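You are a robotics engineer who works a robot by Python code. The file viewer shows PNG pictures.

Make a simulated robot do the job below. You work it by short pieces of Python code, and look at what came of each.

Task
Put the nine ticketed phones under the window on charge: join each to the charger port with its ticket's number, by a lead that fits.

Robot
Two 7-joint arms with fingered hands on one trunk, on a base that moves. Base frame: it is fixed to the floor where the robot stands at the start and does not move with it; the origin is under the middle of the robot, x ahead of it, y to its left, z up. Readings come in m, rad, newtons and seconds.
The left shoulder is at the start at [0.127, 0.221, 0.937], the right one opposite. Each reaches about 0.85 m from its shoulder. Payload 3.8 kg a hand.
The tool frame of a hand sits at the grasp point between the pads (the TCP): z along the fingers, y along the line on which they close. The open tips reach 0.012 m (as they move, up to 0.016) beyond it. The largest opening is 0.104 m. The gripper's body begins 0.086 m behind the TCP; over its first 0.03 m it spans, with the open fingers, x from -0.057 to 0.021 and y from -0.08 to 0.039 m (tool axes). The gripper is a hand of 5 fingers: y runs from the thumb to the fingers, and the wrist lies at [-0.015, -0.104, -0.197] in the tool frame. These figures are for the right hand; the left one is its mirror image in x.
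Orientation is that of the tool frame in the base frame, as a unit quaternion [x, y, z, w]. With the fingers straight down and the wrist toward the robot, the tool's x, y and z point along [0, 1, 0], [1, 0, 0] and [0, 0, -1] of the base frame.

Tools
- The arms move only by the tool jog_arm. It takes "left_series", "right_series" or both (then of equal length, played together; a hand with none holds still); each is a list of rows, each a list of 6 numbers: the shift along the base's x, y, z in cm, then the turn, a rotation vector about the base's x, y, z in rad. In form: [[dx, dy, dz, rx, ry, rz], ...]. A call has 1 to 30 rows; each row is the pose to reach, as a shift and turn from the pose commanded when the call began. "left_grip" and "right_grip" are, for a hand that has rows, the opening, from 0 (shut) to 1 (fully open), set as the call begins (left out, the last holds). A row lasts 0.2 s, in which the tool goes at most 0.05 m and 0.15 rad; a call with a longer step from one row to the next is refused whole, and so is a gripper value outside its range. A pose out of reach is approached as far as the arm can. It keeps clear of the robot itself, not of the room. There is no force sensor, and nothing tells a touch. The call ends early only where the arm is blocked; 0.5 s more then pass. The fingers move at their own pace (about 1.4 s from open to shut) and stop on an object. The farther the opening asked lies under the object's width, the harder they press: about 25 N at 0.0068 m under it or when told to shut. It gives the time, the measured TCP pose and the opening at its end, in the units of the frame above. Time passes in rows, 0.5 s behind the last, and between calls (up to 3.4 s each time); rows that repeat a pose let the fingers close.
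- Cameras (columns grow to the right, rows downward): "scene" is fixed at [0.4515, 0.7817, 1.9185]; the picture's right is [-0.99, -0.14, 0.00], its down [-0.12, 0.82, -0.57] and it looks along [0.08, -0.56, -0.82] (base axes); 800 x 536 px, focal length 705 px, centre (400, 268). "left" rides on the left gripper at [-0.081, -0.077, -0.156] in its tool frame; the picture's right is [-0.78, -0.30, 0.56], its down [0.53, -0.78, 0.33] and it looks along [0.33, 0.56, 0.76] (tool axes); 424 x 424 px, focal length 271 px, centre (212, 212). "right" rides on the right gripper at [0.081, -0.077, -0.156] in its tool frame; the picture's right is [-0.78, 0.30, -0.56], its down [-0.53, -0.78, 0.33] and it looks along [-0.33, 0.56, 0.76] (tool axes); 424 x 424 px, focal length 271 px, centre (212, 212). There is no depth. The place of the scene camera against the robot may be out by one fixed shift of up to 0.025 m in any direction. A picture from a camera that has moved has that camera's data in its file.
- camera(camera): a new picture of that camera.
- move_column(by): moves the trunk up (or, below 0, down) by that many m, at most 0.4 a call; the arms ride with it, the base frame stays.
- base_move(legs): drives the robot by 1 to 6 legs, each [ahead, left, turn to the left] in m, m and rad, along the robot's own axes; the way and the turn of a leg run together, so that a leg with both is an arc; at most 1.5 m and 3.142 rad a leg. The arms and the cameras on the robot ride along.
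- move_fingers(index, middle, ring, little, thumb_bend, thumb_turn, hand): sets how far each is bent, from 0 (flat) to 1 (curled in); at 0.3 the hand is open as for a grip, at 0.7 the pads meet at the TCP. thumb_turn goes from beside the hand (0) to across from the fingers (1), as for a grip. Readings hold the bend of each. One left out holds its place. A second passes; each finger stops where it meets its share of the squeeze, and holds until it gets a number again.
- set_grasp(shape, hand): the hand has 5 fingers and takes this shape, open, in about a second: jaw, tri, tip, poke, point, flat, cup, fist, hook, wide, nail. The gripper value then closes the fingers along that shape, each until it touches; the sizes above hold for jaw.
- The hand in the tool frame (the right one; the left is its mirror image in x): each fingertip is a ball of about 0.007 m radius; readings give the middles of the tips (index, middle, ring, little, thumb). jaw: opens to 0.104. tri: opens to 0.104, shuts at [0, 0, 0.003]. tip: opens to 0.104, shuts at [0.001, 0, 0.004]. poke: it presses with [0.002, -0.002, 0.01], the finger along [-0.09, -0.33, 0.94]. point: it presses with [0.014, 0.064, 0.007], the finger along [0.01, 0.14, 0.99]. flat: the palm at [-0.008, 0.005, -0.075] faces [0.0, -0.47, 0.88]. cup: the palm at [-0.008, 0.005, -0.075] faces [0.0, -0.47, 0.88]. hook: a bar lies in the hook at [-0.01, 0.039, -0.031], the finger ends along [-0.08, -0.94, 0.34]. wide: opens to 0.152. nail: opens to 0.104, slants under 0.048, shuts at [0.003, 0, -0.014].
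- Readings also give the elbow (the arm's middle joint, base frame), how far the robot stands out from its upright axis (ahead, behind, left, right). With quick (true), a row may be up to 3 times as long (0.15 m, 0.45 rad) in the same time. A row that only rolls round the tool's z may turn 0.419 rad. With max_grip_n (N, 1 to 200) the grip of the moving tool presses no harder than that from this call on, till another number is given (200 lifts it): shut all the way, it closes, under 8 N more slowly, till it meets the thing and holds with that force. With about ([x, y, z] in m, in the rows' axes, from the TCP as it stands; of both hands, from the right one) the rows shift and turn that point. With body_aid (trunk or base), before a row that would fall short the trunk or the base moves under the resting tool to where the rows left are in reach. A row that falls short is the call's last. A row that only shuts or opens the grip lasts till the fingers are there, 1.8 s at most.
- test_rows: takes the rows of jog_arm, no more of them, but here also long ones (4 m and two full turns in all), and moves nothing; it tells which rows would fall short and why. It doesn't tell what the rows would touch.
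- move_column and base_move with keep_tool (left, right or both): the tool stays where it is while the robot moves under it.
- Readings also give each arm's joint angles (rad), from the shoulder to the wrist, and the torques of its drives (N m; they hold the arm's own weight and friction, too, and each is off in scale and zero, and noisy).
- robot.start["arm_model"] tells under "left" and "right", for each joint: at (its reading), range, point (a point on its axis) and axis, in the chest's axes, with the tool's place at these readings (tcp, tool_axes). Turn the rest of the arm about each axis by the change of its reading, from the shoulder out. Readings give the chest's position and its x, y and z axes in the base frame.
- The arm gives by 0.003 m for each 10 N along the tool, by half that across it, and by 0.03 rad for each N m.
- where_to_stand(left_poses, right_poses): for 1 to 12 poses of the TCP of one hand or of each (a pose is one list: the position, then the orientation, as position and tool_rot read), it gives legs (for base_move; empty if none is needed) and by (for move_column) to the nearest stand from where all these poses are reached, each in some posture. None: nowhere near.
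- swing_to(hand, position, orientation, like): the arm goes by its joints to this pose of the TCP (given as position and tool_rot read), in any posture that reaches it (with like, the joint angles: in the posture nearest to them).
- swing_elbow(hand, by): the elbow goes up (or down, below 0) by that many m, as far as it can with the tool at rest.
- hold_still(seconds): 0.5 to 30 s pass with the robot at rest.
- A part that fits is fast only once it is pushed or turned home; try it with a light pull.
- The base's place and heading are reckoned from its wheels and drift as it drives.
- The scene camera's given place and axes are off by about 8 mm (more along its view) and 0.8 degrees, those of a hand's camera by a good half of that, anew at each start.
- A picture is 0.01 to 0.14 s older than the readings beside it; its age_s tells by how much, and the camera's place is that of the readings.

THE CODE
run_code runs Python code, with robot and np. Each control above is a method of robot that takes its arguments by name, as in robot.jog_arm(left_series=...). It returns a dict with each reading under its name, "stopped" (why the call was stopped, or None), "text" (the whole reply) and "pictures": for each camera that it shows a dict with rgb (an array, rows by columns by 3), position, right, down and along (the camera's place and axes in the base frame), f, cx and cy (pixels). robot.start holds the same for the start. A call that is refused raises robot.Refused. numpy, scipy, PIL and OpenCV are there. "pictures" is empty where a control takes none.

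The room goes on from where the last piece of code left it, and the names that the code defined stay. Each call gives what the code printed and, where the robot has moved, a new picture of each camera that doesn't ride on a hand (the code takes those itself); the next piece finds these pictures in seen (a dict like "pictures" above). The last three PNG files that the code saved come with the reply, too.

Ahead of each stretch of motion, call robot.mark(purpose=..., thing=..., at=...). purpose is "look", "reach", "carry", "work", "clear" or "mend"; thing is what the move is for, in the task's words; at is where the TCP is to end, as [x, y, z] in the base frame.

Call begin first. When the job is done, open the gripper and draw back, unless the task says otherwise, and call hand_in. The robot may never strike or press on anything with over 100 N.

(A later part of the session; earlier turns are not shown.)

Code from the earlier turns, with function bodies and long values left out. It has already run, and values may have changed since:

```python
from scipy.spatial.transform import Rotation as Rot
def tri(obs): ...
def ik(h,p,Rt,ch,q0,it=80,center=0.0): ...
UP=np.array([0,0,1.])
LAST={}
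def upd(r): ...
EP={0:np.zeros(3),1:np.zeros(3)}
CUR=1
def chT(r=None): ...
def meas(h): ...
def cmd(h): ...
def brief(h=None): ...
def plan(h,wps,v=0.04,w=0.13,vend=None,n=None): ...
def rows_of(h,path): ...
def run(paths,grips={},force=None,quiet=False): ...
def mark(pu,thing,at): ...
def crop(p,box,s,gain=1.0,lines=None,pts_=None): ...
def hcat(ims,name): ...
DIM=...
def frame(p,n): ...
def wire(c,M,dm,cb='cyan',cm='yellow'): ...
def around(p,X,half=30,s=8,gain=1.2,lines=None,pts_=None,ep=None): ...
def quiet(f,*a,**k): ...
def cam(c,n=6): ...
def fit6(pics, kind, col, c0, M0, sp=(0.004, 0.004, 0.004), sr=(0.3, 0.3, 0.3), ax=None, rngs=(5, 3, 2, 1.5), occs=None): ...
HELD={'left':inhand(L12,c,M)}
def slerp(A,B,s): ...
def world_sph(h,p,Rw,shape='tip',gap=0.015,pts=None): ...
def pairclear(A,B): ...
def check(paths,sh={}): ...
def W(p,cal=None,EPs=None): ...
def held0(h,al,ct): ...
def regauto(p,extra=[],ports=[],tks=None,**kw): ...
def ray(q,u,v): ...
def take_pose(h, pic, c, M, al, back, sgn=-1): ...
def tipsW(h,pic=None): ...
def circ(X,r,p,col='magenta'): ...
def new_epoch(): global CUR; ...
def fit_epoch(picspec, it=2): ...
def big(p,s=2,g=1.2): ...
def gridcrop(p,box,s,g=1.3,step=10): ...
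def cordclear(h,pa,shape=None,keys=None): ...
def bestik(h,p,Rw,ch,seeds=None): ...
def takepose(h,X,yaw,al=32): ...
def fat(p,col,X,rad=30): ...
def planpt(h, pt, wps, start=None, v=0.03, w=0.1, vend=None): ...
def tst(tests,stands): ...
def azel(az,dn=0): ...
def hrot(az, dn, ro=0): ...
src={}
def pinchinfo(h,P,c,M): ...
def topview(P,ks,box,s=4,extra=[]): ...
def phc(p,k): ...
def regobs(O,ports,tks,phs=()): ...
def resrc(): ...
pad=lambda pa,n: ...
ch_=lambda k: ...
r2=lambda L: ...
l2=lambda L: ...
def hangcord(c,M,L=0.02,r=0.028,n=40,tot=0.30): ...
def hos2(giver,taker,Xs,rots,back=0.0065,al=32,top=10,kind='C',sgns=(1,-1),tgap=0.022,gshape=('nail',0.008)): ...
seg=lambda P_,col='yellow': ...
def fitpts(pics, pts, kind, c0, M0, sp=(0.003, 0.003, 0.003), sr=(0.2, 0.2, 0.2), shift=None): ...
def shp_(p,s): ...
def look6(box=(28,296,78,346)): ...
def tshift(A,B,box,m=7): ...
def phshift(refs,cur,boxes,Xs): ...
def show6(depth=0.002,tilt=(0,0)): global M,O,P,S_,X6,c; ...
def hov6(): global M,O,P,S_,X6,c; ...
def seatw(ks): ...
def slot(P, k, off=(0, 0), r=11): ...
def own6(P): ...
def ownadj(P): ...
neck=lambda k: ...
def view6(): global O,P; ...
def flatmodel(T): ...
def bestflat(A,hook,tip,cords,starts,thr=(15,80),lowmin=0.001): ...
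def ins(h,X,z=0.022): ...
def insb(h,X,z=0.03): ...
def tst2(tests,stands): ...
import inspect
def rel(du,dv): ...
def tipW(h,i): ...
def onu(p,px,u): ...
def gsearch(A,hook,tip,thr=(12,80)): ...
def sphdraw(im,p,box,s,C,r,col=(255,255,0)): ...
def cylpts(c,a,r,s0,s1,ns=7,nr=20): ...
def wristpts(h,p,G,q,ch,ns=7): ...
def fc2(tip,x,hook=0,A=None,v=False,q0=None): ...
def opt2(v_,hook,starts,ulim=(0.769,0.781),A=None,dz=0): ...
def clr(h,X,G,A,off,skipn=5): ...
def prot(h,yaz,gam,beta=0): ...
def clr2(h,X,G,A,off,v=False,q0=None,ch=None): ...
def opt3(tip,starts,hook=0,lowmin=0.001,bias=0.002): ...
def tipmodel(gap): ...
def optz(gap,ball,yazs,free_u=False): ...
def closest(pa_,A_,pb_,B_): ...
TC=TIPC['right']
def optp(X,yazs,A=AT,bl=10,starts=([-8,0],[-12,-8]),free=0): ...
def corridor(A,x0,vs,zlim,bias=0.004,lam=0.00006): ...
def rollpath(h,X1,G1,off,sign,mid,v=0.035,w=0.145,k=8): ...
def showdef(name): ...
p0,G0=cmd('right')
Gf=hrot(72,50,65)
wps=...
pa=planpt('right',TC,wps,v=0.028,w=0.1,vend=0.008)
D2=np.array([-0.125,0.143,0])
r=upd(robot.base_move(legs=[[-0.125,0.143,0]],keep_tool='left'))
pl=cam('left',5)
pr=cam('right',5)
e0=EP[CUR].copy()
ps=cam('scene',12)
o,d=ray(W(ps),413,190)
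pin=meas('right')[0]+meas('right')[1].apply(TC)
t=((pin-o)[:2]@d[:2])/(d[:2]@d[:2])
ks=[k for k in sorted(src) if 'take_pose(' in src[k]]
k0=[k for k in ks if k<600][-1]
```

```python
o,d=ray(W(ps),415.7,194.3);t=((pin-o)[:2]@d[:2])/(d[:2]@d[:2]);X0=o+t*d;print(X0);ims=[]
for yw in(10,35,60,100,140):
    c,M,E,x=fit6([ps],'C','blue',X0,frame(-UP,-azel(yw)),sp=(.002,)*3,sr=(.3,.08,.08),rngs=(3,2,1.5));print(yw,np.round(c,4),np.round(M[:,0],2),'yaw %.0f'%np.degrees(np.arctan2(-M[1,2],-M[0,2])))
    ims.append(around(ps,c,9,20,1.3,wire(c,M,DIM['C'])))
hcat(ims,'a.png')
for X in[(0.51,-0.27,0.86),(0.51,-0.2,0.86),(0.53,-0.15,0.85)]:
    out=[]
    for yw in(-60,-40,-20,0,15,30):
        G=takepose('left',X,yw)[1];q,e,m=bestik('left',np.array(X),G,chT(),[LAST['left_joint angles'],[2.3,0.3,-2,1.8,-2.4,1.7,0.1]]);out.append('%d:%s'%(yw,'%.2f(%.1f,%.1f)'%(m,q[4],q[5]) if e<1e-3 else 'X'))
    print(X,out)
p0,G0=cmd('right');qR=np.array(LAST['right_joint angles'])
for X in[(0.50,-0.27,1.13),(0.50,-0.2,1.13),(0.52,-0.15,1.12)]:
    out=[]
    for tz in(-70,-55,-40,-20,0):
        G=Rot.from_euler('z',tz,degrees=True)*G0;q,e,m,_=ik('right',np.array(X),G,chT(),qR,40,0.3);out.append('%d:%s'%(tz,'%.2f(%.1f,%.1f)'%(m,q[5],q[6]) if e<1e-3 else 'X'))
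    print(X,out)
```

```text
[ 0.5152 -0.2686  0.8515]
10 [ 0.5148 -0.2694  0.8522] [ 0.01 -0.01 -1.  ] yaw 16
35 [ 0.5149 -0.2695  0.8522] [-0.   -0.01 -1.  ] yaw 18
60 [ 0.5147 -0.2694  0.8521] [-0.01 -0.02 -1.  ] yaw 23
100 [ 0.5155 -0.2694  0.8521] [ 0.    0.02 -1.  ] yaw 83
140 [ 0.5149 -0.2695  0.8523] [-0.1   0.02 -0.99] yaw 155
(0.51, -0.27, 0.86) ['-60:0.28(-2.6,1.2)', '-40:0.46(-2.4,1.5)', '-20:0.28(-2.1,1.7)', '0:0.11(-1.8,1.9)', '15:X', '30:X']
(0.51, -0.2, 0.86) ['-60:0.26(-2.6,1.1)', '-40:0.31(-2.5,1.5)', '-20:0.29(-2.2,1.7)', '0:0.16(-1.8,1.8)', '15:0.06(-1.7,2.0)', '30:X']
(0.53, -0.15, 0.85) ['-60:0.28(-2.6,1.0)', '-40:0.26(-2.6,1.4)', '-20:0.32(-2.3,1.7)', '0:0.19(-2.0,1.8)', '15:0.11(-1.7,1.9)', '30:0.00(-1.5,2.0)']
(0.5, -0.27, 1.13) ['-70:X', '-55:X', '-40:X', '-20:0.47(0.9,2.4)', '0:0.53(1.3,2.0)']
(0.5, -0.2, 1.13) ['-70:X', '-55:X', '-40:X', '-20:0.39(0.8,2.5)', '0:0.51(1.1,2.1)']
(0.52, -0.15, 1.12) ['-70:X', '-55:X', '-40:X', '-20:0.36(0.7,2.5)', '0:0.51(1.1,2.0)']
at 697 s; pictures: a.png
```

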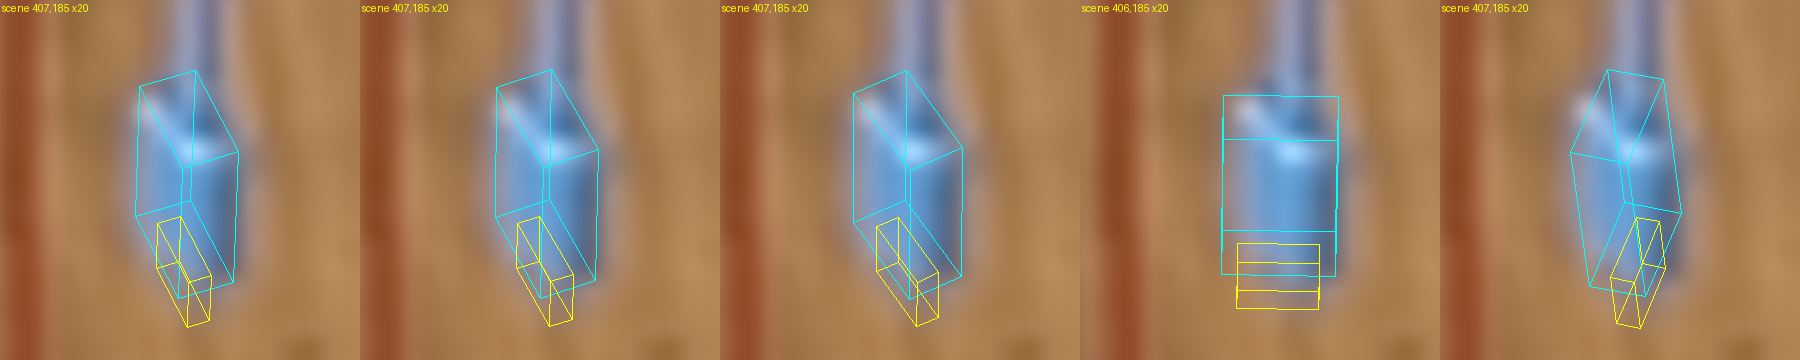

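```python
dR=Rot.from_euler('z',-26,degrees=True);GR=dR*G0;pinN=np.array([0.51,-0.175,1.135]);cN=pinN+dR.apply(X0-pin);print(cN)
paR=planpt('right',TC,[(pinN,GR)],v=0.011,w=0.06,vend=0.004)
GL=takepose('left',cN,-8)[1];zl=GL.apply([0,0,1]);pL=cN+UP*0.005-zl*0.06
pl0,Gl0=cmd('left')
paL=plan('left',[(np.array([0.485,-0.06,0.855]),slerp(Gl0,GL,0.6)),(pL,GL)],v=0.025,vend=0.01)
check({'left':paL,'right':paR},{'right':('tip',0.002),'left':('tip',0.025)});cordclear('left',paL,('tip',0.025))
n=max(len(paL),len(paR));tx=robot.test_rows(left_series=rows_of('left',pad(paL,n)),right_series=rows_of('right',pad(paR,n)))['text'];print(tx[:100])
if tx.startswith('every'):
    mark('reach','phone plug of the lead for phone 8',pL);run({'left':paL,'right':paR},{'left':0.25})
    PL=cam('left',10);PS=cam('scene',10);hcat([big(PL,2,1.4),crop(PS,(380,80,520,300),4,1.3)],'a.png')
```

```text
[ 0.5217 -0.1826  0.8586]
left n 13 err 0.0000 margin 0.02 |j6| 0.70 body ((0.0405, 8, 'table'), 0) fingers ((0.0633, 0, 'charger'), 0) q [ 2.64  0.21 -1.9   2.04 -1.94  1.91  0.31]
right n 13 err 0.0000 margin 0.24 |j6| 0.71 body ((0.259, 8, 'wall'), 2) fingers ((0.2668, 3, 'sill'), 9) q [ 2.57  0.68 -1.45  1.53 -0.99  0.74  2.76]
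between (0.1014, 12)
cords left (0.0374, 0, 1, [0.6, 0.08, 0.77])
every row is in reach
left fingertips at the last pose, as now bent (base frame): [[0.503, -0.043, 0
left at [ 0.4733 -0.1785  0.8971] off mm [ 2.  -3.   1.7] mrad [ 1. -1. -4.] gap 0.0241 idx [-0.0001  0.0198  0.0034] thb [-0.0001 -0.0205  0.0033] q [ 2.5   0.24 -1.8   2.03 -2.05  2.01  0.25] tq [11.95  2.    7.05 -3.16 -0.92  0.66 -0.03]
right at [ 0.5092 -0.1759  1.1401] off mm [0.6 0.6 2.7] mrad [-4.  2.  0.] gap 0.0001 idx [0.0015 0.0037 0.004 ] thb [-0.0001 -0.0076  0.0039] q [ 2.81  0.66 -1.78  1.52 -0.64  0.62  2.56] tq [11.84 -2.07  6.95 -3.4   0.34 -0.93  0.04]
at 701 s; pictures: scene, a.png
```

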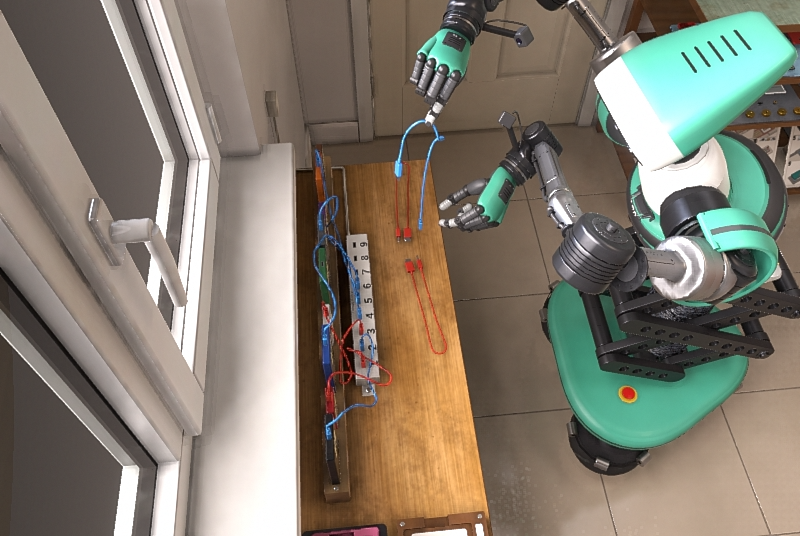

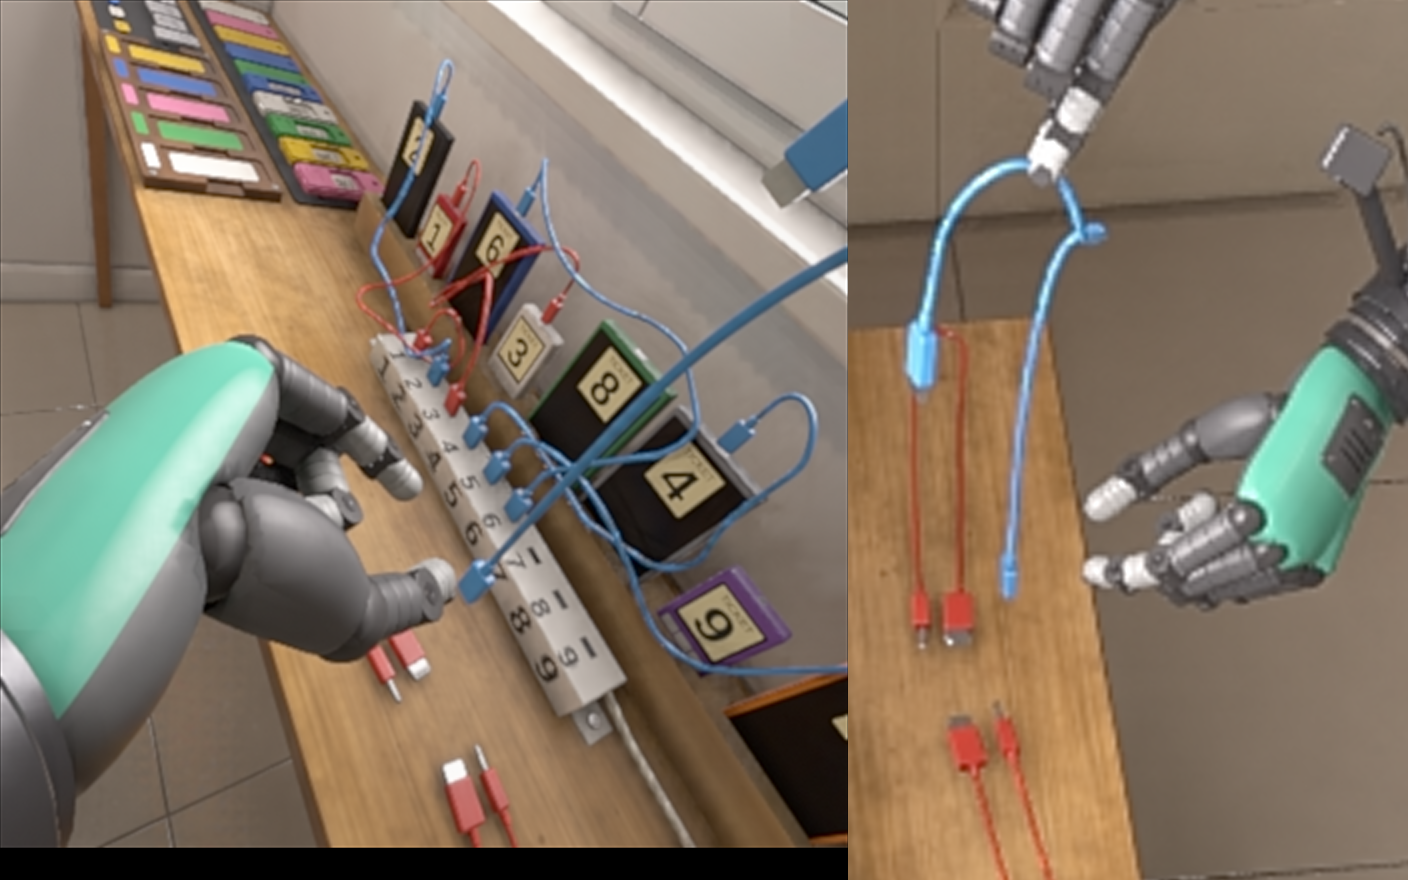

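```python
PL=cam('left',12);PS=cam('scene',12)
quiet(regauto,PL,ports=[8,9],tks=[8,9,4,3,6,1])
hcat([gridcrop(PL,(215,265,265,315),16,1.3,5),gridcrop(PS,(408,210,436,238),28,1.3,5)],'b.png')
u,v=fat(PL,'blue',cN,30);u2,v2=fat(PS,'blue',cN,15);print(u,v,u2,v2)
X0,r_=tri([(W(PL),u,v),(W(PS),u2,v2)]);print(X0,r_);res=[]
for yw in(-25,-8,10):
    c,M,E,x=fit6([PL,PS],'C','blue',X0,frame(-UP,-azel(yw)),sp=(.003,)*3,sr=(.3,.15,.15),rngs=(4,3,2,1.5));print(np.round(c,4),np.round(M[:,0],3),'yaw %.1f'%np.degrees(np.arctan2(-M[1,2],-M[0,2])));res.append((c,M,E))
c,M,E=res[1]
hcat([around(PL,c,22,14,1.4,wire(c,M,DIM['C']),None,E[0]),around(PS,c,12,25,1.3,wire(c,M,DIM['C']),None,E[1])],'a.png')
```

```text
237.53919060633186 283.1479061542643 420.00000927183345 224.00000494497786
[ 0.5164 -0.187   0.8584] [array([-0.9, -0.1]), array([-0.3, -0.2])]
[ 0.5157 -0.188   0.8558] [-0.045  0.005 -0.999] yaw -14.9
[ 0.5157 -0.1881  0.8557] [-0.037  0.001 -0.999] yaw -13.5
[ 0.5158 -0.188   0.8551] [ 0.004  0.018 -1.   ] yaw 0.9
at 701 s; pictures: b.png, a.png
```

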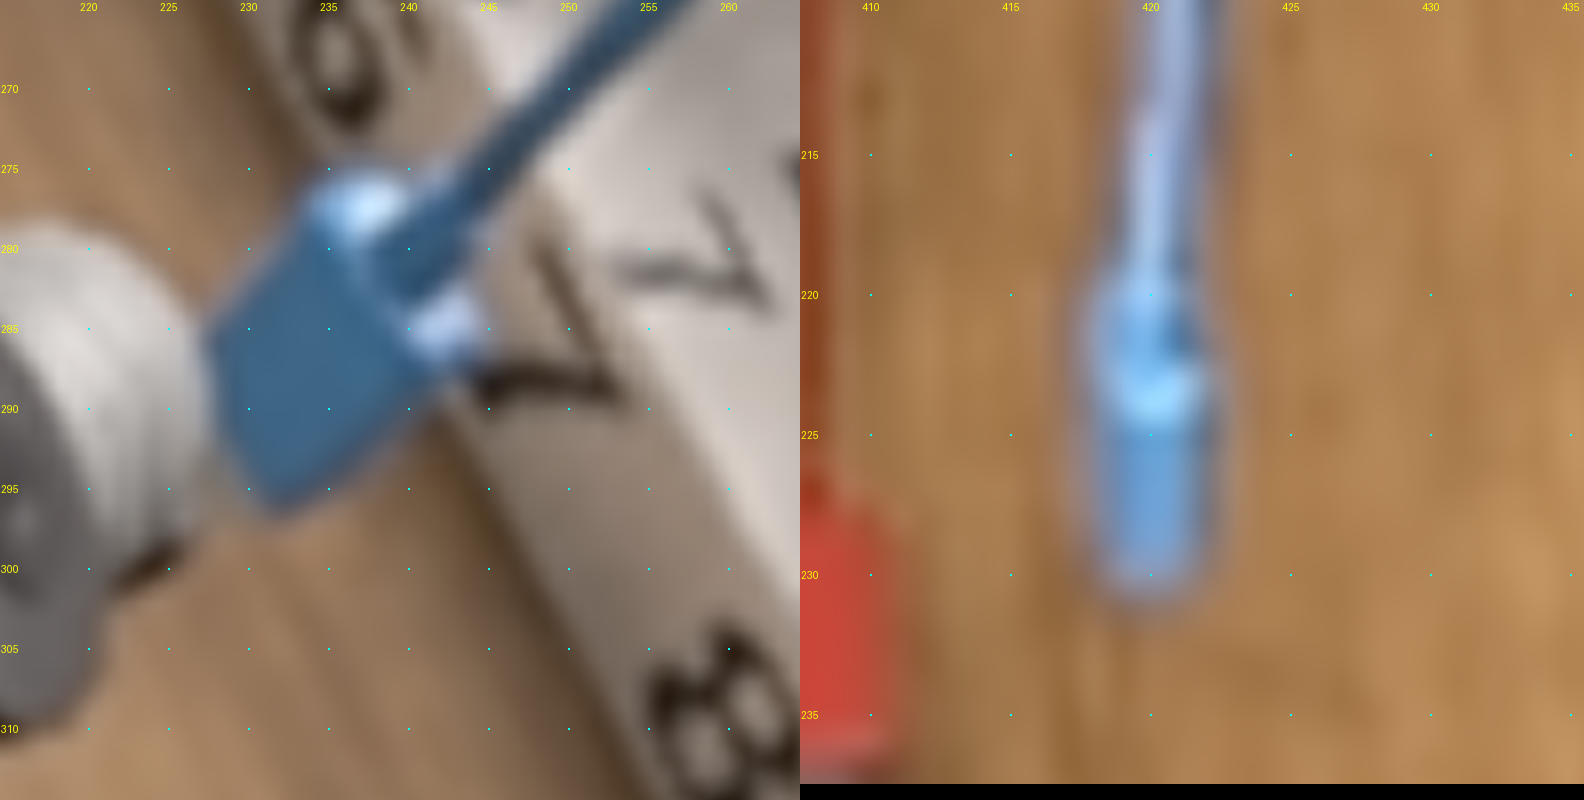

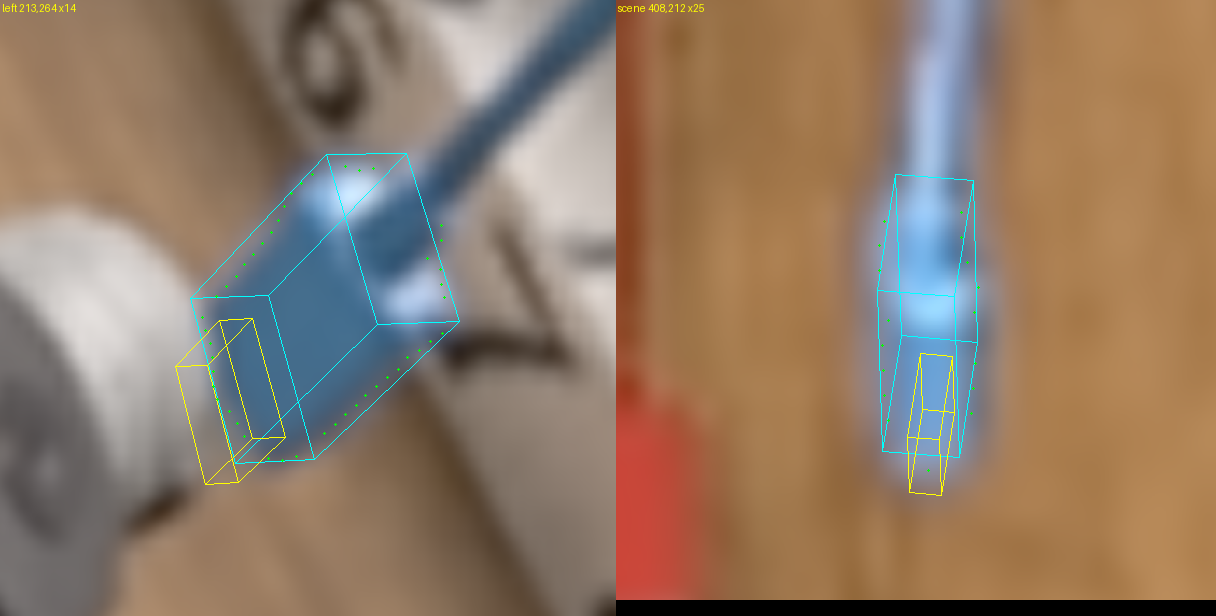

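```python
M=frame([-0.02,0.005,-1],-azel(-11));c=res[1][0]
pt,Gt=take_pose('left',PL,c,M,32,0.0055,sgn=1);zl=Gt.apply([0,0,1]);pt=pt+np.array([0.001,-0.0015,0.0008])
paL=plan('left',[(pt-zl*0.03,Gt),(pt,Gt)],v=0.016,vend=0.006);check({'left':paL},{'left':('tip',0.025),'right':('tip',0.002)})
tx=robot.test_rows(left_series=rows_of('left',paL))['text'];print(tx[:100])
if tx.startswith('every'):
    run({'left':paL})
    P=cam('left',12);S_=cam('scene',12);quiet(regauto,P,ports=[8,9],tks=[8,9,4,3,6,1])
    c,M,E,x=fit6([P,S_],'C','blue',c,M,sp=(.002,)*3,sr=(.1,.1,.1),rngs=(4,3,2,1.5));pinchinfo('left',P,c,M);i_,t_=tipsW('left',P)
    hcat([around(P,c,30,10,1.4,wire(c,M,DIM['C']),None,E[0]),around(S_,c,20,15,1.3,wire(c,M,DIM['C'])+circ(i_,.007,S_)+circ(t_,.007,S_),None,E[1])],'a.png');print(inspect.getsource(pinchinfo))
```

```text
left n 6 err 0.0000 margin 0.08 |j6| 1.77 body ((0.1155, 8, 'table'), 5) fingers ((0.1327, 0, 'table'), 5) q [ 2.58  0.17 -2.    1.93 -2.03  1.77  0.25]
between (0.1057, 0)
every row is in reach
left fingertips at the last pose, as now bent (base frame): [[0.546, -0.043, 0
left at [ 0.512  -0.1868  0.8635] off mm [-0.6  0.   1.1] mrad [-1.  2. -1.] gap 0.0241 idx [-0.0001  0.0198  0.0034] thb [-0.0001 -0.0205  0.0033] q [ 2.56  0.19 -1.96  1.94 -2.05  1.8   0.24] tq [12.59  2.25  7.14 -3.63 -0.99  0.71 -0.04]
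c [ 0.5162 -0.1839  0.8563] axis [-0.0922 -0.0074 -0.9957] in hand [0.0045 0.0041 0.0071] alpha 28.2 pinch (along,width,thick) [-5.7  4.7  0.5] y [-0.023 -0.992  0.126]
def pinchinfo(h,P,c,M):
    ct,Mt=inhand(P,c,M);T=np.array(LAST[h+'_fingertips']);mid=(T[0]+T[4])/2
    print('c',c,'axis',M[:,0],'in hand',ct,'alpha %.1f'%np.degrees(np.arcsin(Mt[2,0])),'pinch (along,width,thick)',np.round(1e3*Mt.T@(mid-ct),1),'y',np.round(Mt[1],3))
at 703 s; pictures: scene, a.png
```

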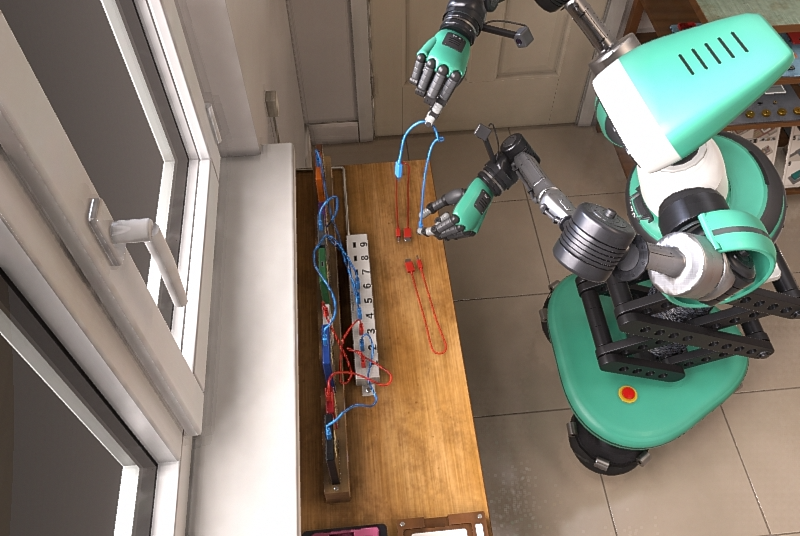

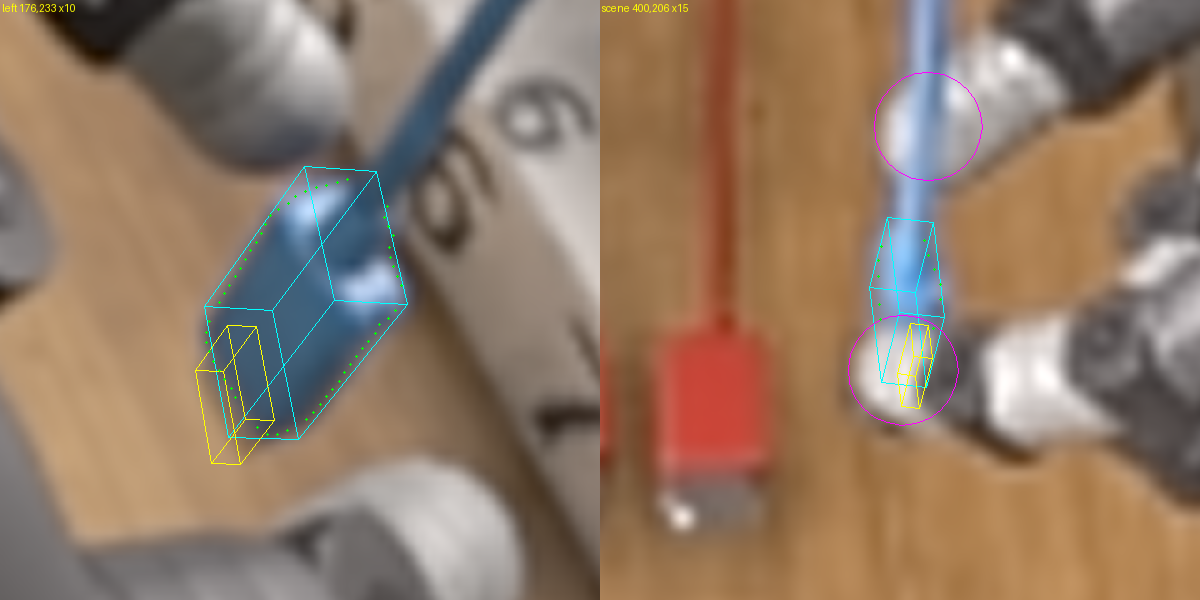

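```python
t,Rt=cmd('left')
run({'left':[(t+Rt.apply([0,0.003,0]),Rt)]*3},{'left':0},force=7)
P=cam('left',12);S_=cam('scene',12);quiet(regauto,P,ports=[8,9],tks=[8,9,4,3,6,1])
c,M,E,x=fit6([P,S_],'C','blue',c-Rt.apply([0,0.002,0]),M,sp=(.002,)*3,sr=(.1,.1,.1),rngs=(4,3,2,1.5));pinchinfo('left',P,c,M);i_,t_=tipsW('left',P)
hcat([around(P,c,30,10,1.4,wire(c,M,DIM['C']),None,E[0]),around(P,c,30,10,1.4),around(S_,c,20,15,1.3,wire(c,M,DIM['C'])+circ(i_,.007,S_)+circ(t_,.007,S_),None,E[1])],'a.png');brief('right')
```

```text
left at [ 0.5117 -0.1841  0.8635] off mm [-1.4 -0.2  1.1] mrad [-2.  2. -4.] gap 0.0096 idx [-0.0009  0.0106  0.0039] thb [-0.0004 -0.0125  0.0032] q [ 2.56  0.2  -1.96  1.94 -2.05  1.8   0.24] tq [12.71  1.91  6.69 -4.05 -0.94  0.75 -0.05]
c [ 0.5161 -0.1858  0.8555] axis [-0.049  -0.0362 -0.9981] in hand [ 0.0045 -0.0005  0.008 ] alpha 30.8 pinch (along,width,thick) [-6.7  0.7  1.2] y [-0.043 -0.999  0.014]
right at [ 0.5087 -0.175   1.1403] off mm [0.1 1.4 2.9] mrad [-4.  2.  0.] gap 0.0001 idx [0.0015 0.0037 0.004 ] thb [-0.0001 -0.0076  0.0039] q [ 2.82  0.65 -1.78  1.51 -0.64  0.62  2.56] tq [11.58 -2.15  6.88 -3.44  0.35 -0.95  0.04]
at 704 s; pictures: scene, a.png
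```

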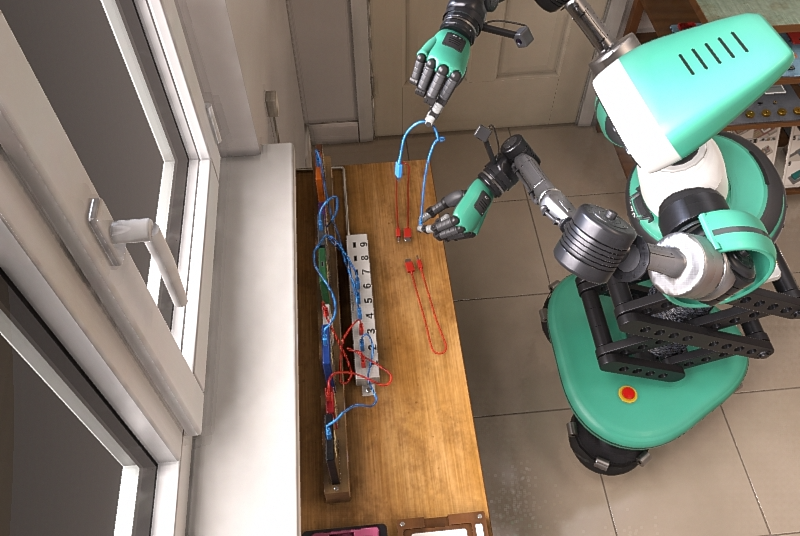

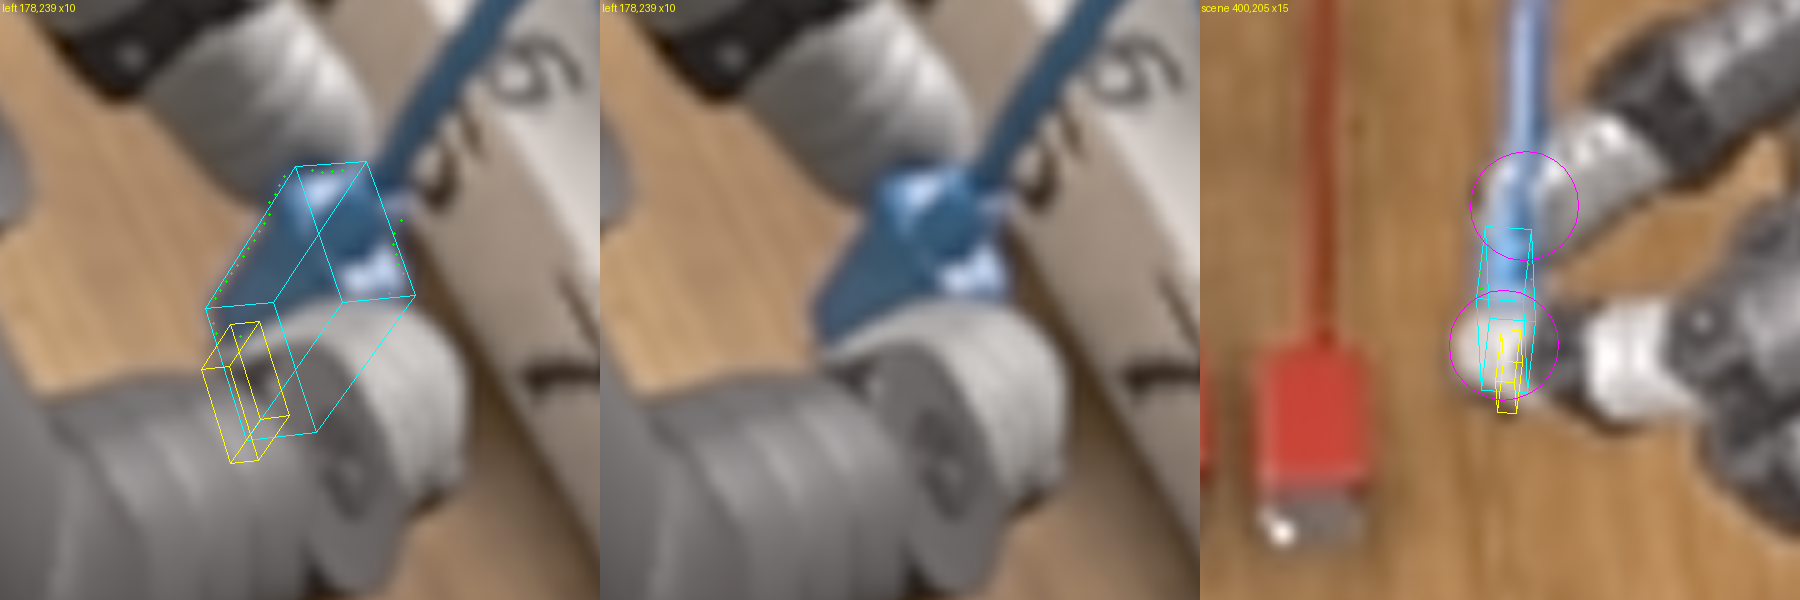

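```python
HELD['left']=held0('left',31,(0.0045,-0.0008,0.008))
pL0,GL0=cmd('left');pR0,GR0=cmd('right')
for X,yw in[((0.53,-0.03,1.17),-25),((0.53,-0.03,1.17),-45),((0.55,-0.06,1.17),-30)]:
    pL1,GL1=takepose('left',X,yw)
    paL=plan('left',[(np.array([0.52,-0.06,0.96]),slerp(GL0,GL1,0.6)),(pL1,GL1)],v=0.03,vend=0.008)
    GR1=Rot.from_euler('z',20,degrees=True)*GR0
    paR=planpt('right',TC,[((0.545,-0.19,1.10),slerp(GR0,GR1,0.5)),((X[0]+0.035,X[1]-0.10,1.025),GR1)],v=0.0125,w=0.05)
    check({'left':paL,'right':paR},{'left':('tip',0.01),'right':('tip',0.002)})
    n=max(len(paL),len(paR));print(robot.test_rows(left_series=rows_of('left',pad(paL,n)),right_series=rows_of('right',pad(paR,n)))['text'][:60],[round(np.linalg.norm(a[0]-b[0]),2) for a,b in zip(pad(paL,n),pad(paR,n))])
```

```text
left n 15 err 0.0000 margin 0.23 |j6| 1.69 body ((0.1214, 8, 'table'), 0) fingers ((0.1387, 0, 'table'), 0) q [ 2.64  0.75 -1.32  1.73 -2.08  1.76 -0.87]
right n 15 err 0.0000 margin 0.23 |j6| 0.65 body ((0.1598, 11, 'sill'), 13) fingers ((0.1713, 3, 'sill'), 13) q [ 2.19  0.44 -1.29  1.18 -0.71  0.92  2.08]
between (0.0958, 10)
every row is in reach
left fingertips at the last pose, as n [np.float64(0.27), np.float64(0.25), np.float64(0.23), np.float64(0.22), np.float64(0.21), np.float64(0.19), np.float64(0.17), np.float64(0.15), np.float64(0.14), np.float64(0.13), np.float64(0.14), np.float64(0.15), np.float64(0.17), np.float64(0.17), np.float64(0.18)]
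left n 15 err 0.0000 margin 0.24 |j6| 1.42 body ((0.1214, 8, 'table'), 0) fingers ((0.1387, 0, 'table'), 0) q [ 2.48  0.89 -1.13  1.74 -1.94  1.52 -1.18]
right n 15 err 0.0000 margin 0.23 |j6| 0.65 body ((0.1598, 11, 'sill'), 13) fingers ((0.1713, 3, 'sill'), 13) q [ 2.19  0.44 -1.29  1.18 -0.71  0.92  2.08]
between (0.098, 10)
every row is in reach
left fingertips at the last pose, as n [np.float64(0.27), np.float64(0.25), np.float64(0.23), np.float64(0.22), np.float64(0.21), np.float64(0.19), np.float64(0.17), np.float64(0.15), np.float64(0.14), np.float64(0.13), np.float64(0.14), np.float64(0.15), np.float64(0.17), np.float64(0.17), np.float64(0.18)]
left n 15 err 0.0000 margin 0.23 |j6| 1.64 body ((0.1212, 8, 'table'), 0) fingers ((0.1384, 0, 'table'), 0) q [ 2.61  0.69 -1.31  1.66 -2.09  1.67 -0.91]
right n 15 err 0.0000 margin 0.23 |j6| 0.65 body ((0.1424, 11, 'sill'), 12) fingers ((0.1518, 3, 'sill'), 12) q [ 2.18  0.44 -1.27  1.07 -0.69  1.01  2.01]
between (0.0876, 10)
every row is in reach
left fingertips at the last pose, as n [np.float64(0.27), np.float64(0.25), np.float64(0.24), np.float64(0.22), np.float64(0.21), np.float64(0.19), np.float64(0.16), np.float64(0.14), np.float64(0.13), np.float64(0.13), np.float64(0.13), np.float64(0.15), np.float64(0.17), np.float64(0.18), np.float64(0.18)]
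at 704 s; pictures: scene
```

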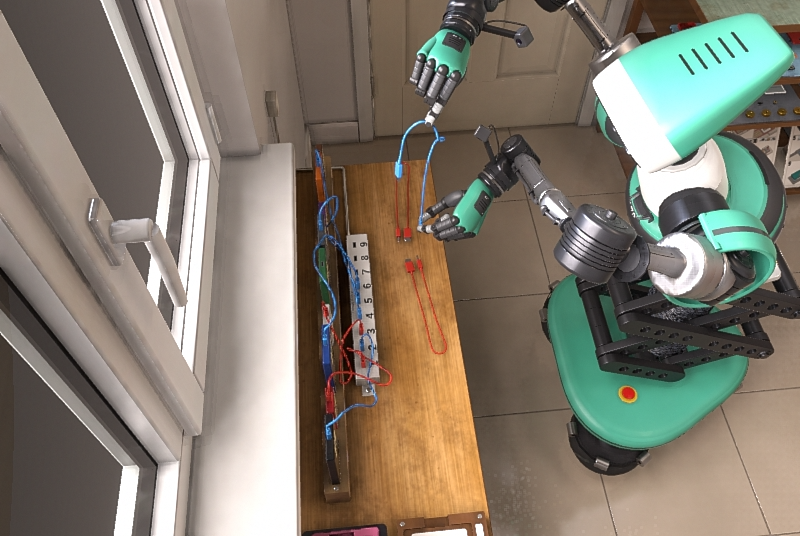

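```python
X=(0.525,-0.03,1.18);pL1,GL1=takepose('left',X,-30)
paL=plan('left',[(np.array([0.505,-0.07,0.96]),slerp(GL0,GL1,0.6)),(pL1,GL1)],v=0.028,vend=0.008)
paR=planpt('right',TC,[((0.555,-0.18,1.10),slerp(GR0,GR1,0.5)),((0.57,-0.115,1.015),GR1)],v=0.0125,w=0.05)
check({'left':paL,'right':paR},{'left':('tip',0.01),'right':('tip',0.002)})
mark('carry','wide plug of the lead for phone 8 to the right hand',paR[-1][0]);run({'left':paL,'right':paR})
PL=cam('left',6);PR=cam('right',6);PS=cam('scene',6)
hcat([big(PL,2,1.4).resize((600,600)),big(PR,2,1.4).resize((600,600)),crop(PS,(340,100,490,300),3,1.3)],'a.png')
```

```text
left n 16 err 0.0000 margin 0.23 |j6| 1.67 body ((0.1219, 8, 'table'), 0) fingers ((0.1391, 0, 'table'), 0) q [ 2.61  0.78 -1.25  1.73 -2.06  1.72 -0.96]
right n 16 err 0.0000 margin 0.23 |j6| 0.65 body ((0.1505, 8, 'sill'), 14) fingers ((0.1647, 3, 'sill'), 14) q [ 2.18  0.4  -1.3   1.15 -0.72  0.9   2.07]
between (0.0901, 10)
left at [ 0.524  -0.0307  1.1802] off mm [-1.  -0.7  0.2] mrad [ 4. -1. -4.] gap 0.0091 idx [-0.0017  0.0098  0.0048] thb [-0.001  -0.0113  0.0018] q [ 2.72  0.8  -1.39  1.74 -1.98  1.65 -0.93] tq [10.26 -2.23  6.62 -3.31 -1.18 -0.61  0.  ]
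right at [ 0.5703 -0.1161  1.0172] off mm [ 1.2  0.8 -0.2] mrad [-5.  2.  3.] gap 0.0001 idx [0.0015 0.0037 0.004 ] thb [-0.0001 -0.0076  0.0039] q [ 2.32  0.42 -1.54  1.15 -0.45  0.84  1.94] tq [15.21 -1.48  8.04 -0.82  0.84 -0.5  -0.02]
at 708 s; pictures: scene, a.png
```

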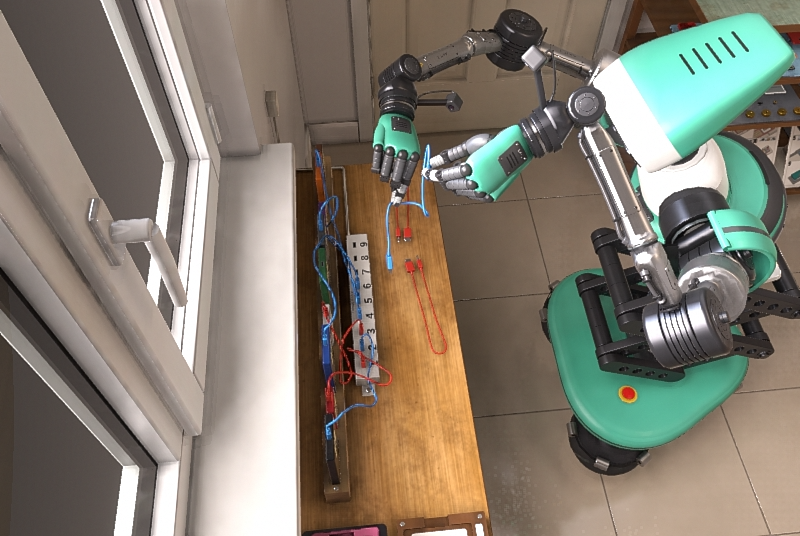

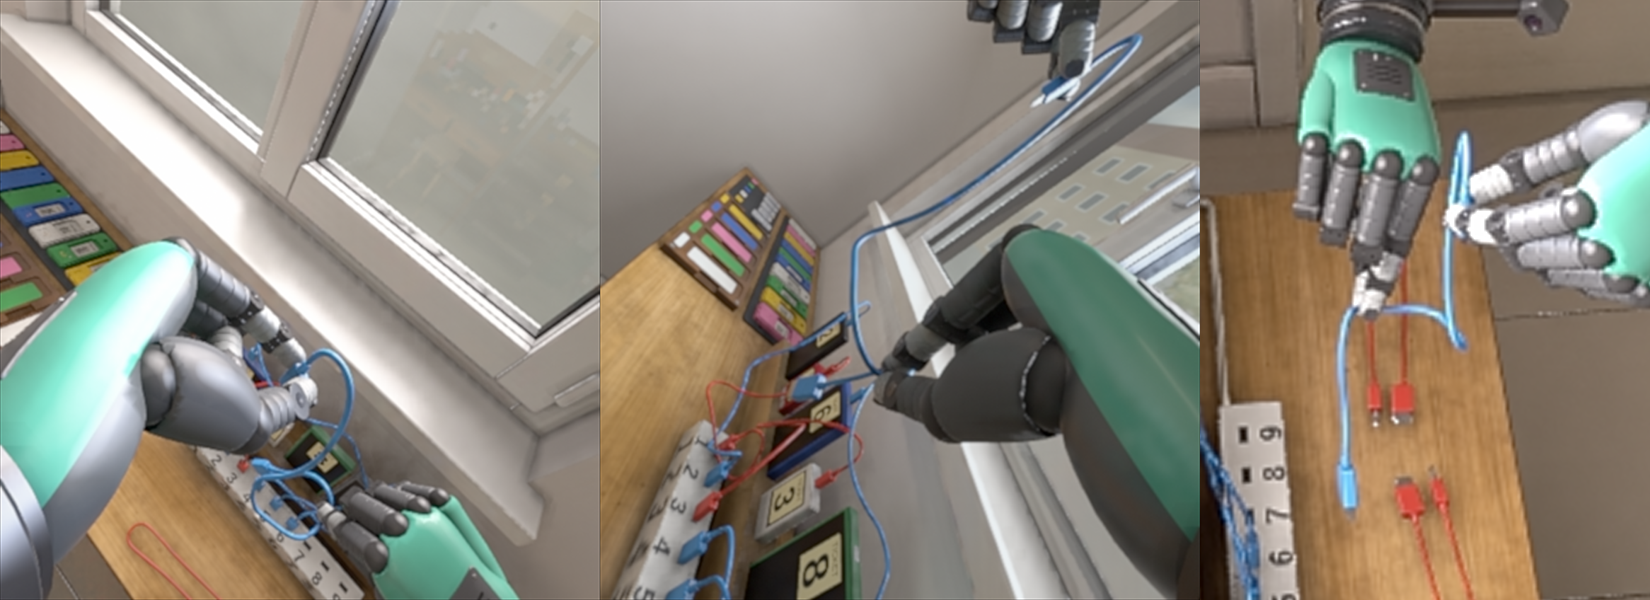

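```python
cA=np.array([0.53,-0.085,0.875]);GT=takepose('right',cA,45)[1];XT=cA-GT.apply([0,0,0.095])
for mid in([(0.25,[0.47,-0.40,1.17]),(0.6,[0.37,-0.36,1.10])],):
    pa=rollpath('right',XT,GT,TC,-1,mid,v=0.035,w=0.14,k=10);check({'right':pa},{'right':('tip',0.03),'left':('tip',0.01)});cordclear('right',pa,('tip',0.03))
    hang=(np.array([[0.53,-0.085,z] for z in np.linspace(0.85,1.2,15)]),np.full(15,0.02));print([round(pairclear(world_sph('right',p,G,'tip',0.03),hang),3) for p,G in pa])
    print(np.degrees((GT*cmd('right')[1].inv()).magnitude()))
```

```text
roll -4.25 [ 0.543 -0.318  1.111] [ 0.274 -0.194  1.019]
right n 33 err 0.0000 margin 0.30 |j6| 0.84 body ((0.1546, 11, 'sill'), 0) fingers ((0.1528, 3, 'sill'), 3) q [ 2.42  0.45 -1.64  2.17 -2.33  1.57 -0.24]
between (0.1182, 0)
cords right (0.1188, 2, 3, [0.676, -0.201, 0.939])
[0.007, 0.021, 0.036, 0.051, 0.067, 0.081, 0.09, 0.097, 0.104, 0.111, 0.117, 0.121, 0.12, 0.12, 0.118, 0.118, 0.118, 0.119, 0.12, 0.12, 0.121, 0.121, 0.113, 0.104, 0.095, 0.086, 0.077, 0.07, 0.064, 0.059, 0.056, 0.056, 0.056]
129.87653916783034
at 708 s; pictures: none, as the robot has not moved
```

```python
t,Rt=cmd('right');zr=Rt.apply([0,0,1])
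p1=[(t,Rt)]*2+plan('right',[(t-zr*0.035,Rt),(pa[5][0]-zr*0.02,pa[5][1]),pa[9],pa[13],pa[17]],v=0.035,w=0.145)
tx=robot.test_rows(right_series=rows_of('right',p1))['text'];print(tx[:60]);check({'right':p1},{'right':('tip',0.03),'left':('tip',0.01)})
if tx.startswith('every'):
    mark('reach','wide plug of the lead for phone 8',pa[-1][0]);run({'right':p1},{'right':0.29})
    p2=plan('right',[pa[21],pa[25],pa[29],pa[-1]],v=0.035,w=0.145,vend=0.012);tx=robot.test_rows(right_series=rows_of('right',p2))['text'];print(tx[:60])
    if tx.startswith('every'):
        run({'right':p2});PL=cam('left',6);PR=cam('right',10);PS=cam('scene',10)
        hcat([big(PL,2,1.4).resize((600,600)),big(PR,2,1.4),crop(PS,(360,130,490,300),3,1.3)],'a.png')
```

```text
every row is in reach
right fingertips at the last pose, as 
right n 22 err 0.0000 margin 0.57 |j6| 0.84 body ((0.1505, 8, 'sill'), 0) fingers ((0.1616, 3, 'sill'), 12) q [ 2.16  0.88 -1.21  1.94 -1.77  0.95  0.77]
between (0.1092, 2)
right at [ 0.5619 -0.2524  1.0456] off mm [ 0.5 -0.1  1.8] mrad [-3.  0.  2.] gap 0.0312 idx [0.0007 0.0239 0.0038] thb [ 0.0002 -0.0229  0.0028] q [ 2.58  0.91 -1.69  1.94 -1.6   0.72  0.81] tq [10.68 -3.58  7.72 -2.28 -0.22 -0.81 -0.01]
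every row is in reach
right fingertips at the last pose, as 
right at [ 0.4703 -0.1422  0.9284] off mm [-0.8  1.7  1.4] mrad [ 4. -1.  3.] gap 0.0312 idx [0.0007 0.0239 0.0038] thb [ 0.0002 -0.0229  0.0028] q [ 2.66  0.41 -1.83  2.17 -2.2   1.42 -0.11] tq [10.04 -0.45  6.33 -3.05 -0.88  0.34 -0.09]
at 718 s; pictures: scene, a.png
```

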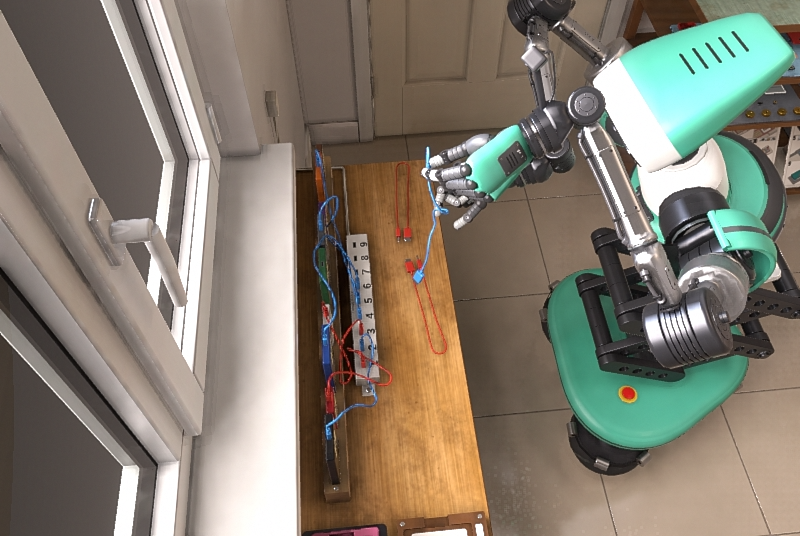

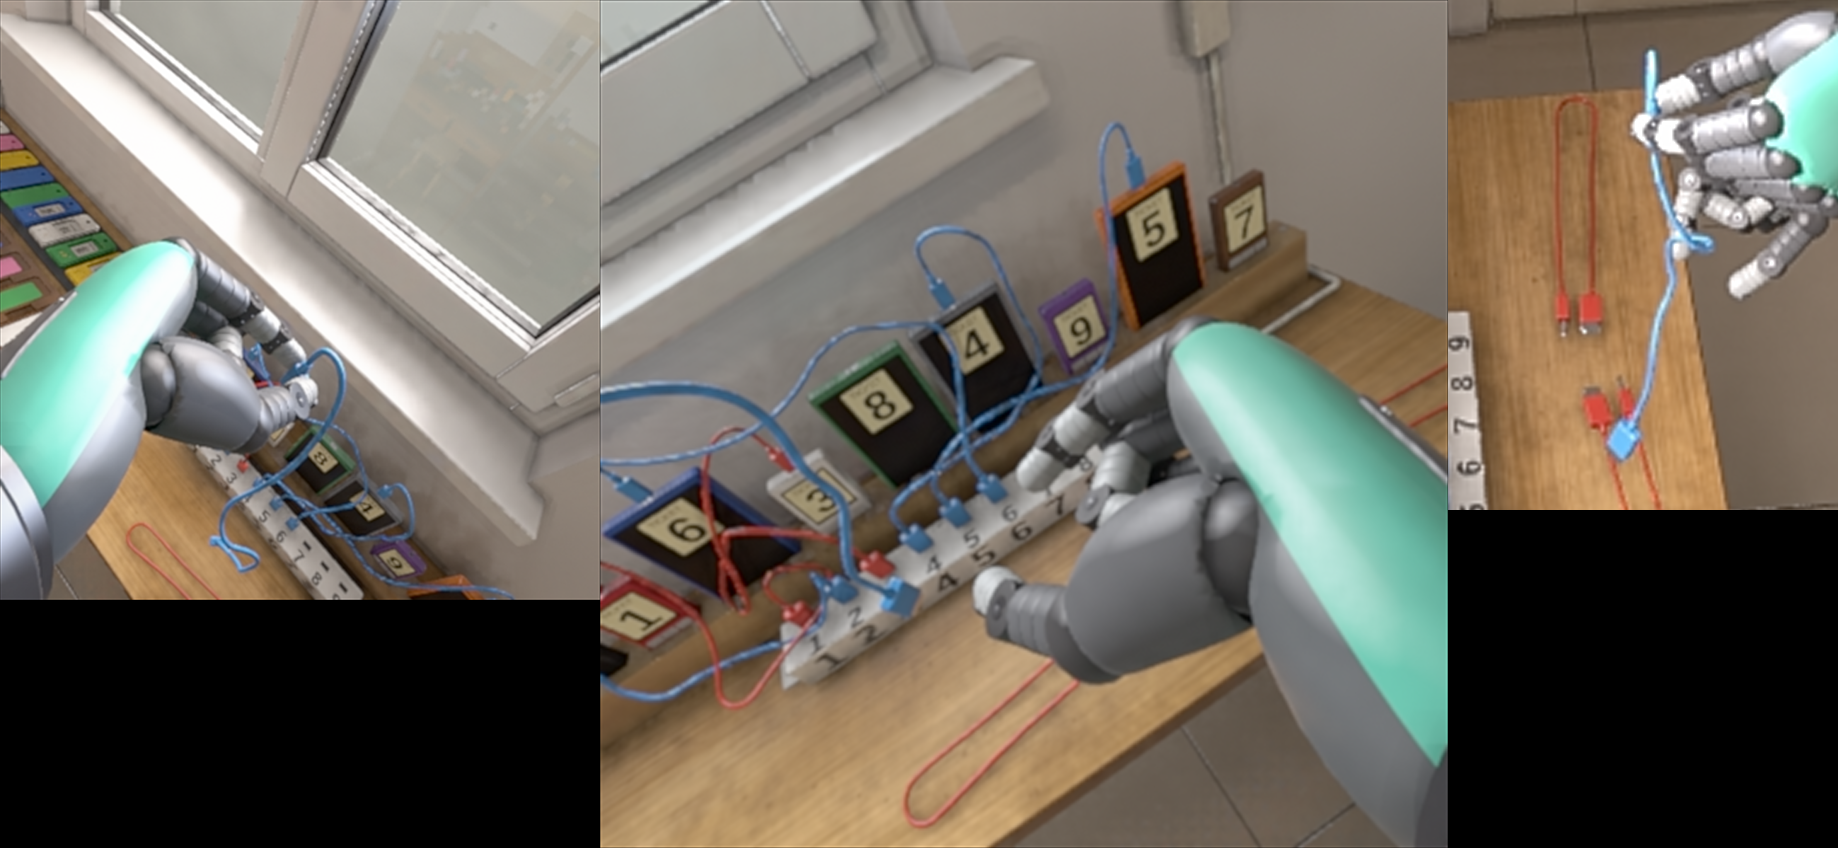

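```python
PR=cam('right',12);PS=cam('scene',12)
quiet(regauto,PR,ports=[],tks=[8,9,4,5,7,6])
hcat([gridcrop(PR,(125,275,175,325),16,1.3,5),gridcrop(PS,(405,262,433,290),28,1.3,5)],'b.png')
X0,r_=tri([(W(PR),150,298.5),(W(PS),418.5,276.3)]);print(X0,r_);res=[];ims=[]
for yw in(20,50,80,120):
    c,M,E,x=fit6([PR,PS],'A','blue',X0,frame([0.25,0.1,-1],-azel(yw)),sp=(.003,)*3,sr=(.3,.25,.25),rngs=(4,3,2,1.5));print(np.round(c,4),np.round(M[:,0],3),'yaw %.1f'%np.degrees(np.arctan2(-M[1,2],-M[0,2])));res.append((c,M,E))
    ims+=[around(PR,c,16,7,1.4,wire(c,M,DIM['A']),None,E[0]),around(PS,c,10,11,1.3,wire(c,M,DIM['A']),None,E[1])]
hcat(ims,'a.png')
```

```text
[ 0.5325 -0.066   0.857 ] [array([-0. ,  0.3]), array([-0.1, -0.1])]
[ 0.5331 -0.0661  0.8576] [ 0.292 -0.015 -0.956] yaw 37.5
[ 0.533  -0.066   0.8574] [ 0.273  0.029 -0.962] yaw 42.7
[ 0.5331 -0.066   0.8574] [ 0.271  0.028 -0.962] yaw 43.0
[ 0.5326 -0.0662  0.8581] [ 0.27   0.53  -0.804] yaw 136.0
at 718 s; pictures: b.png, a.png
```

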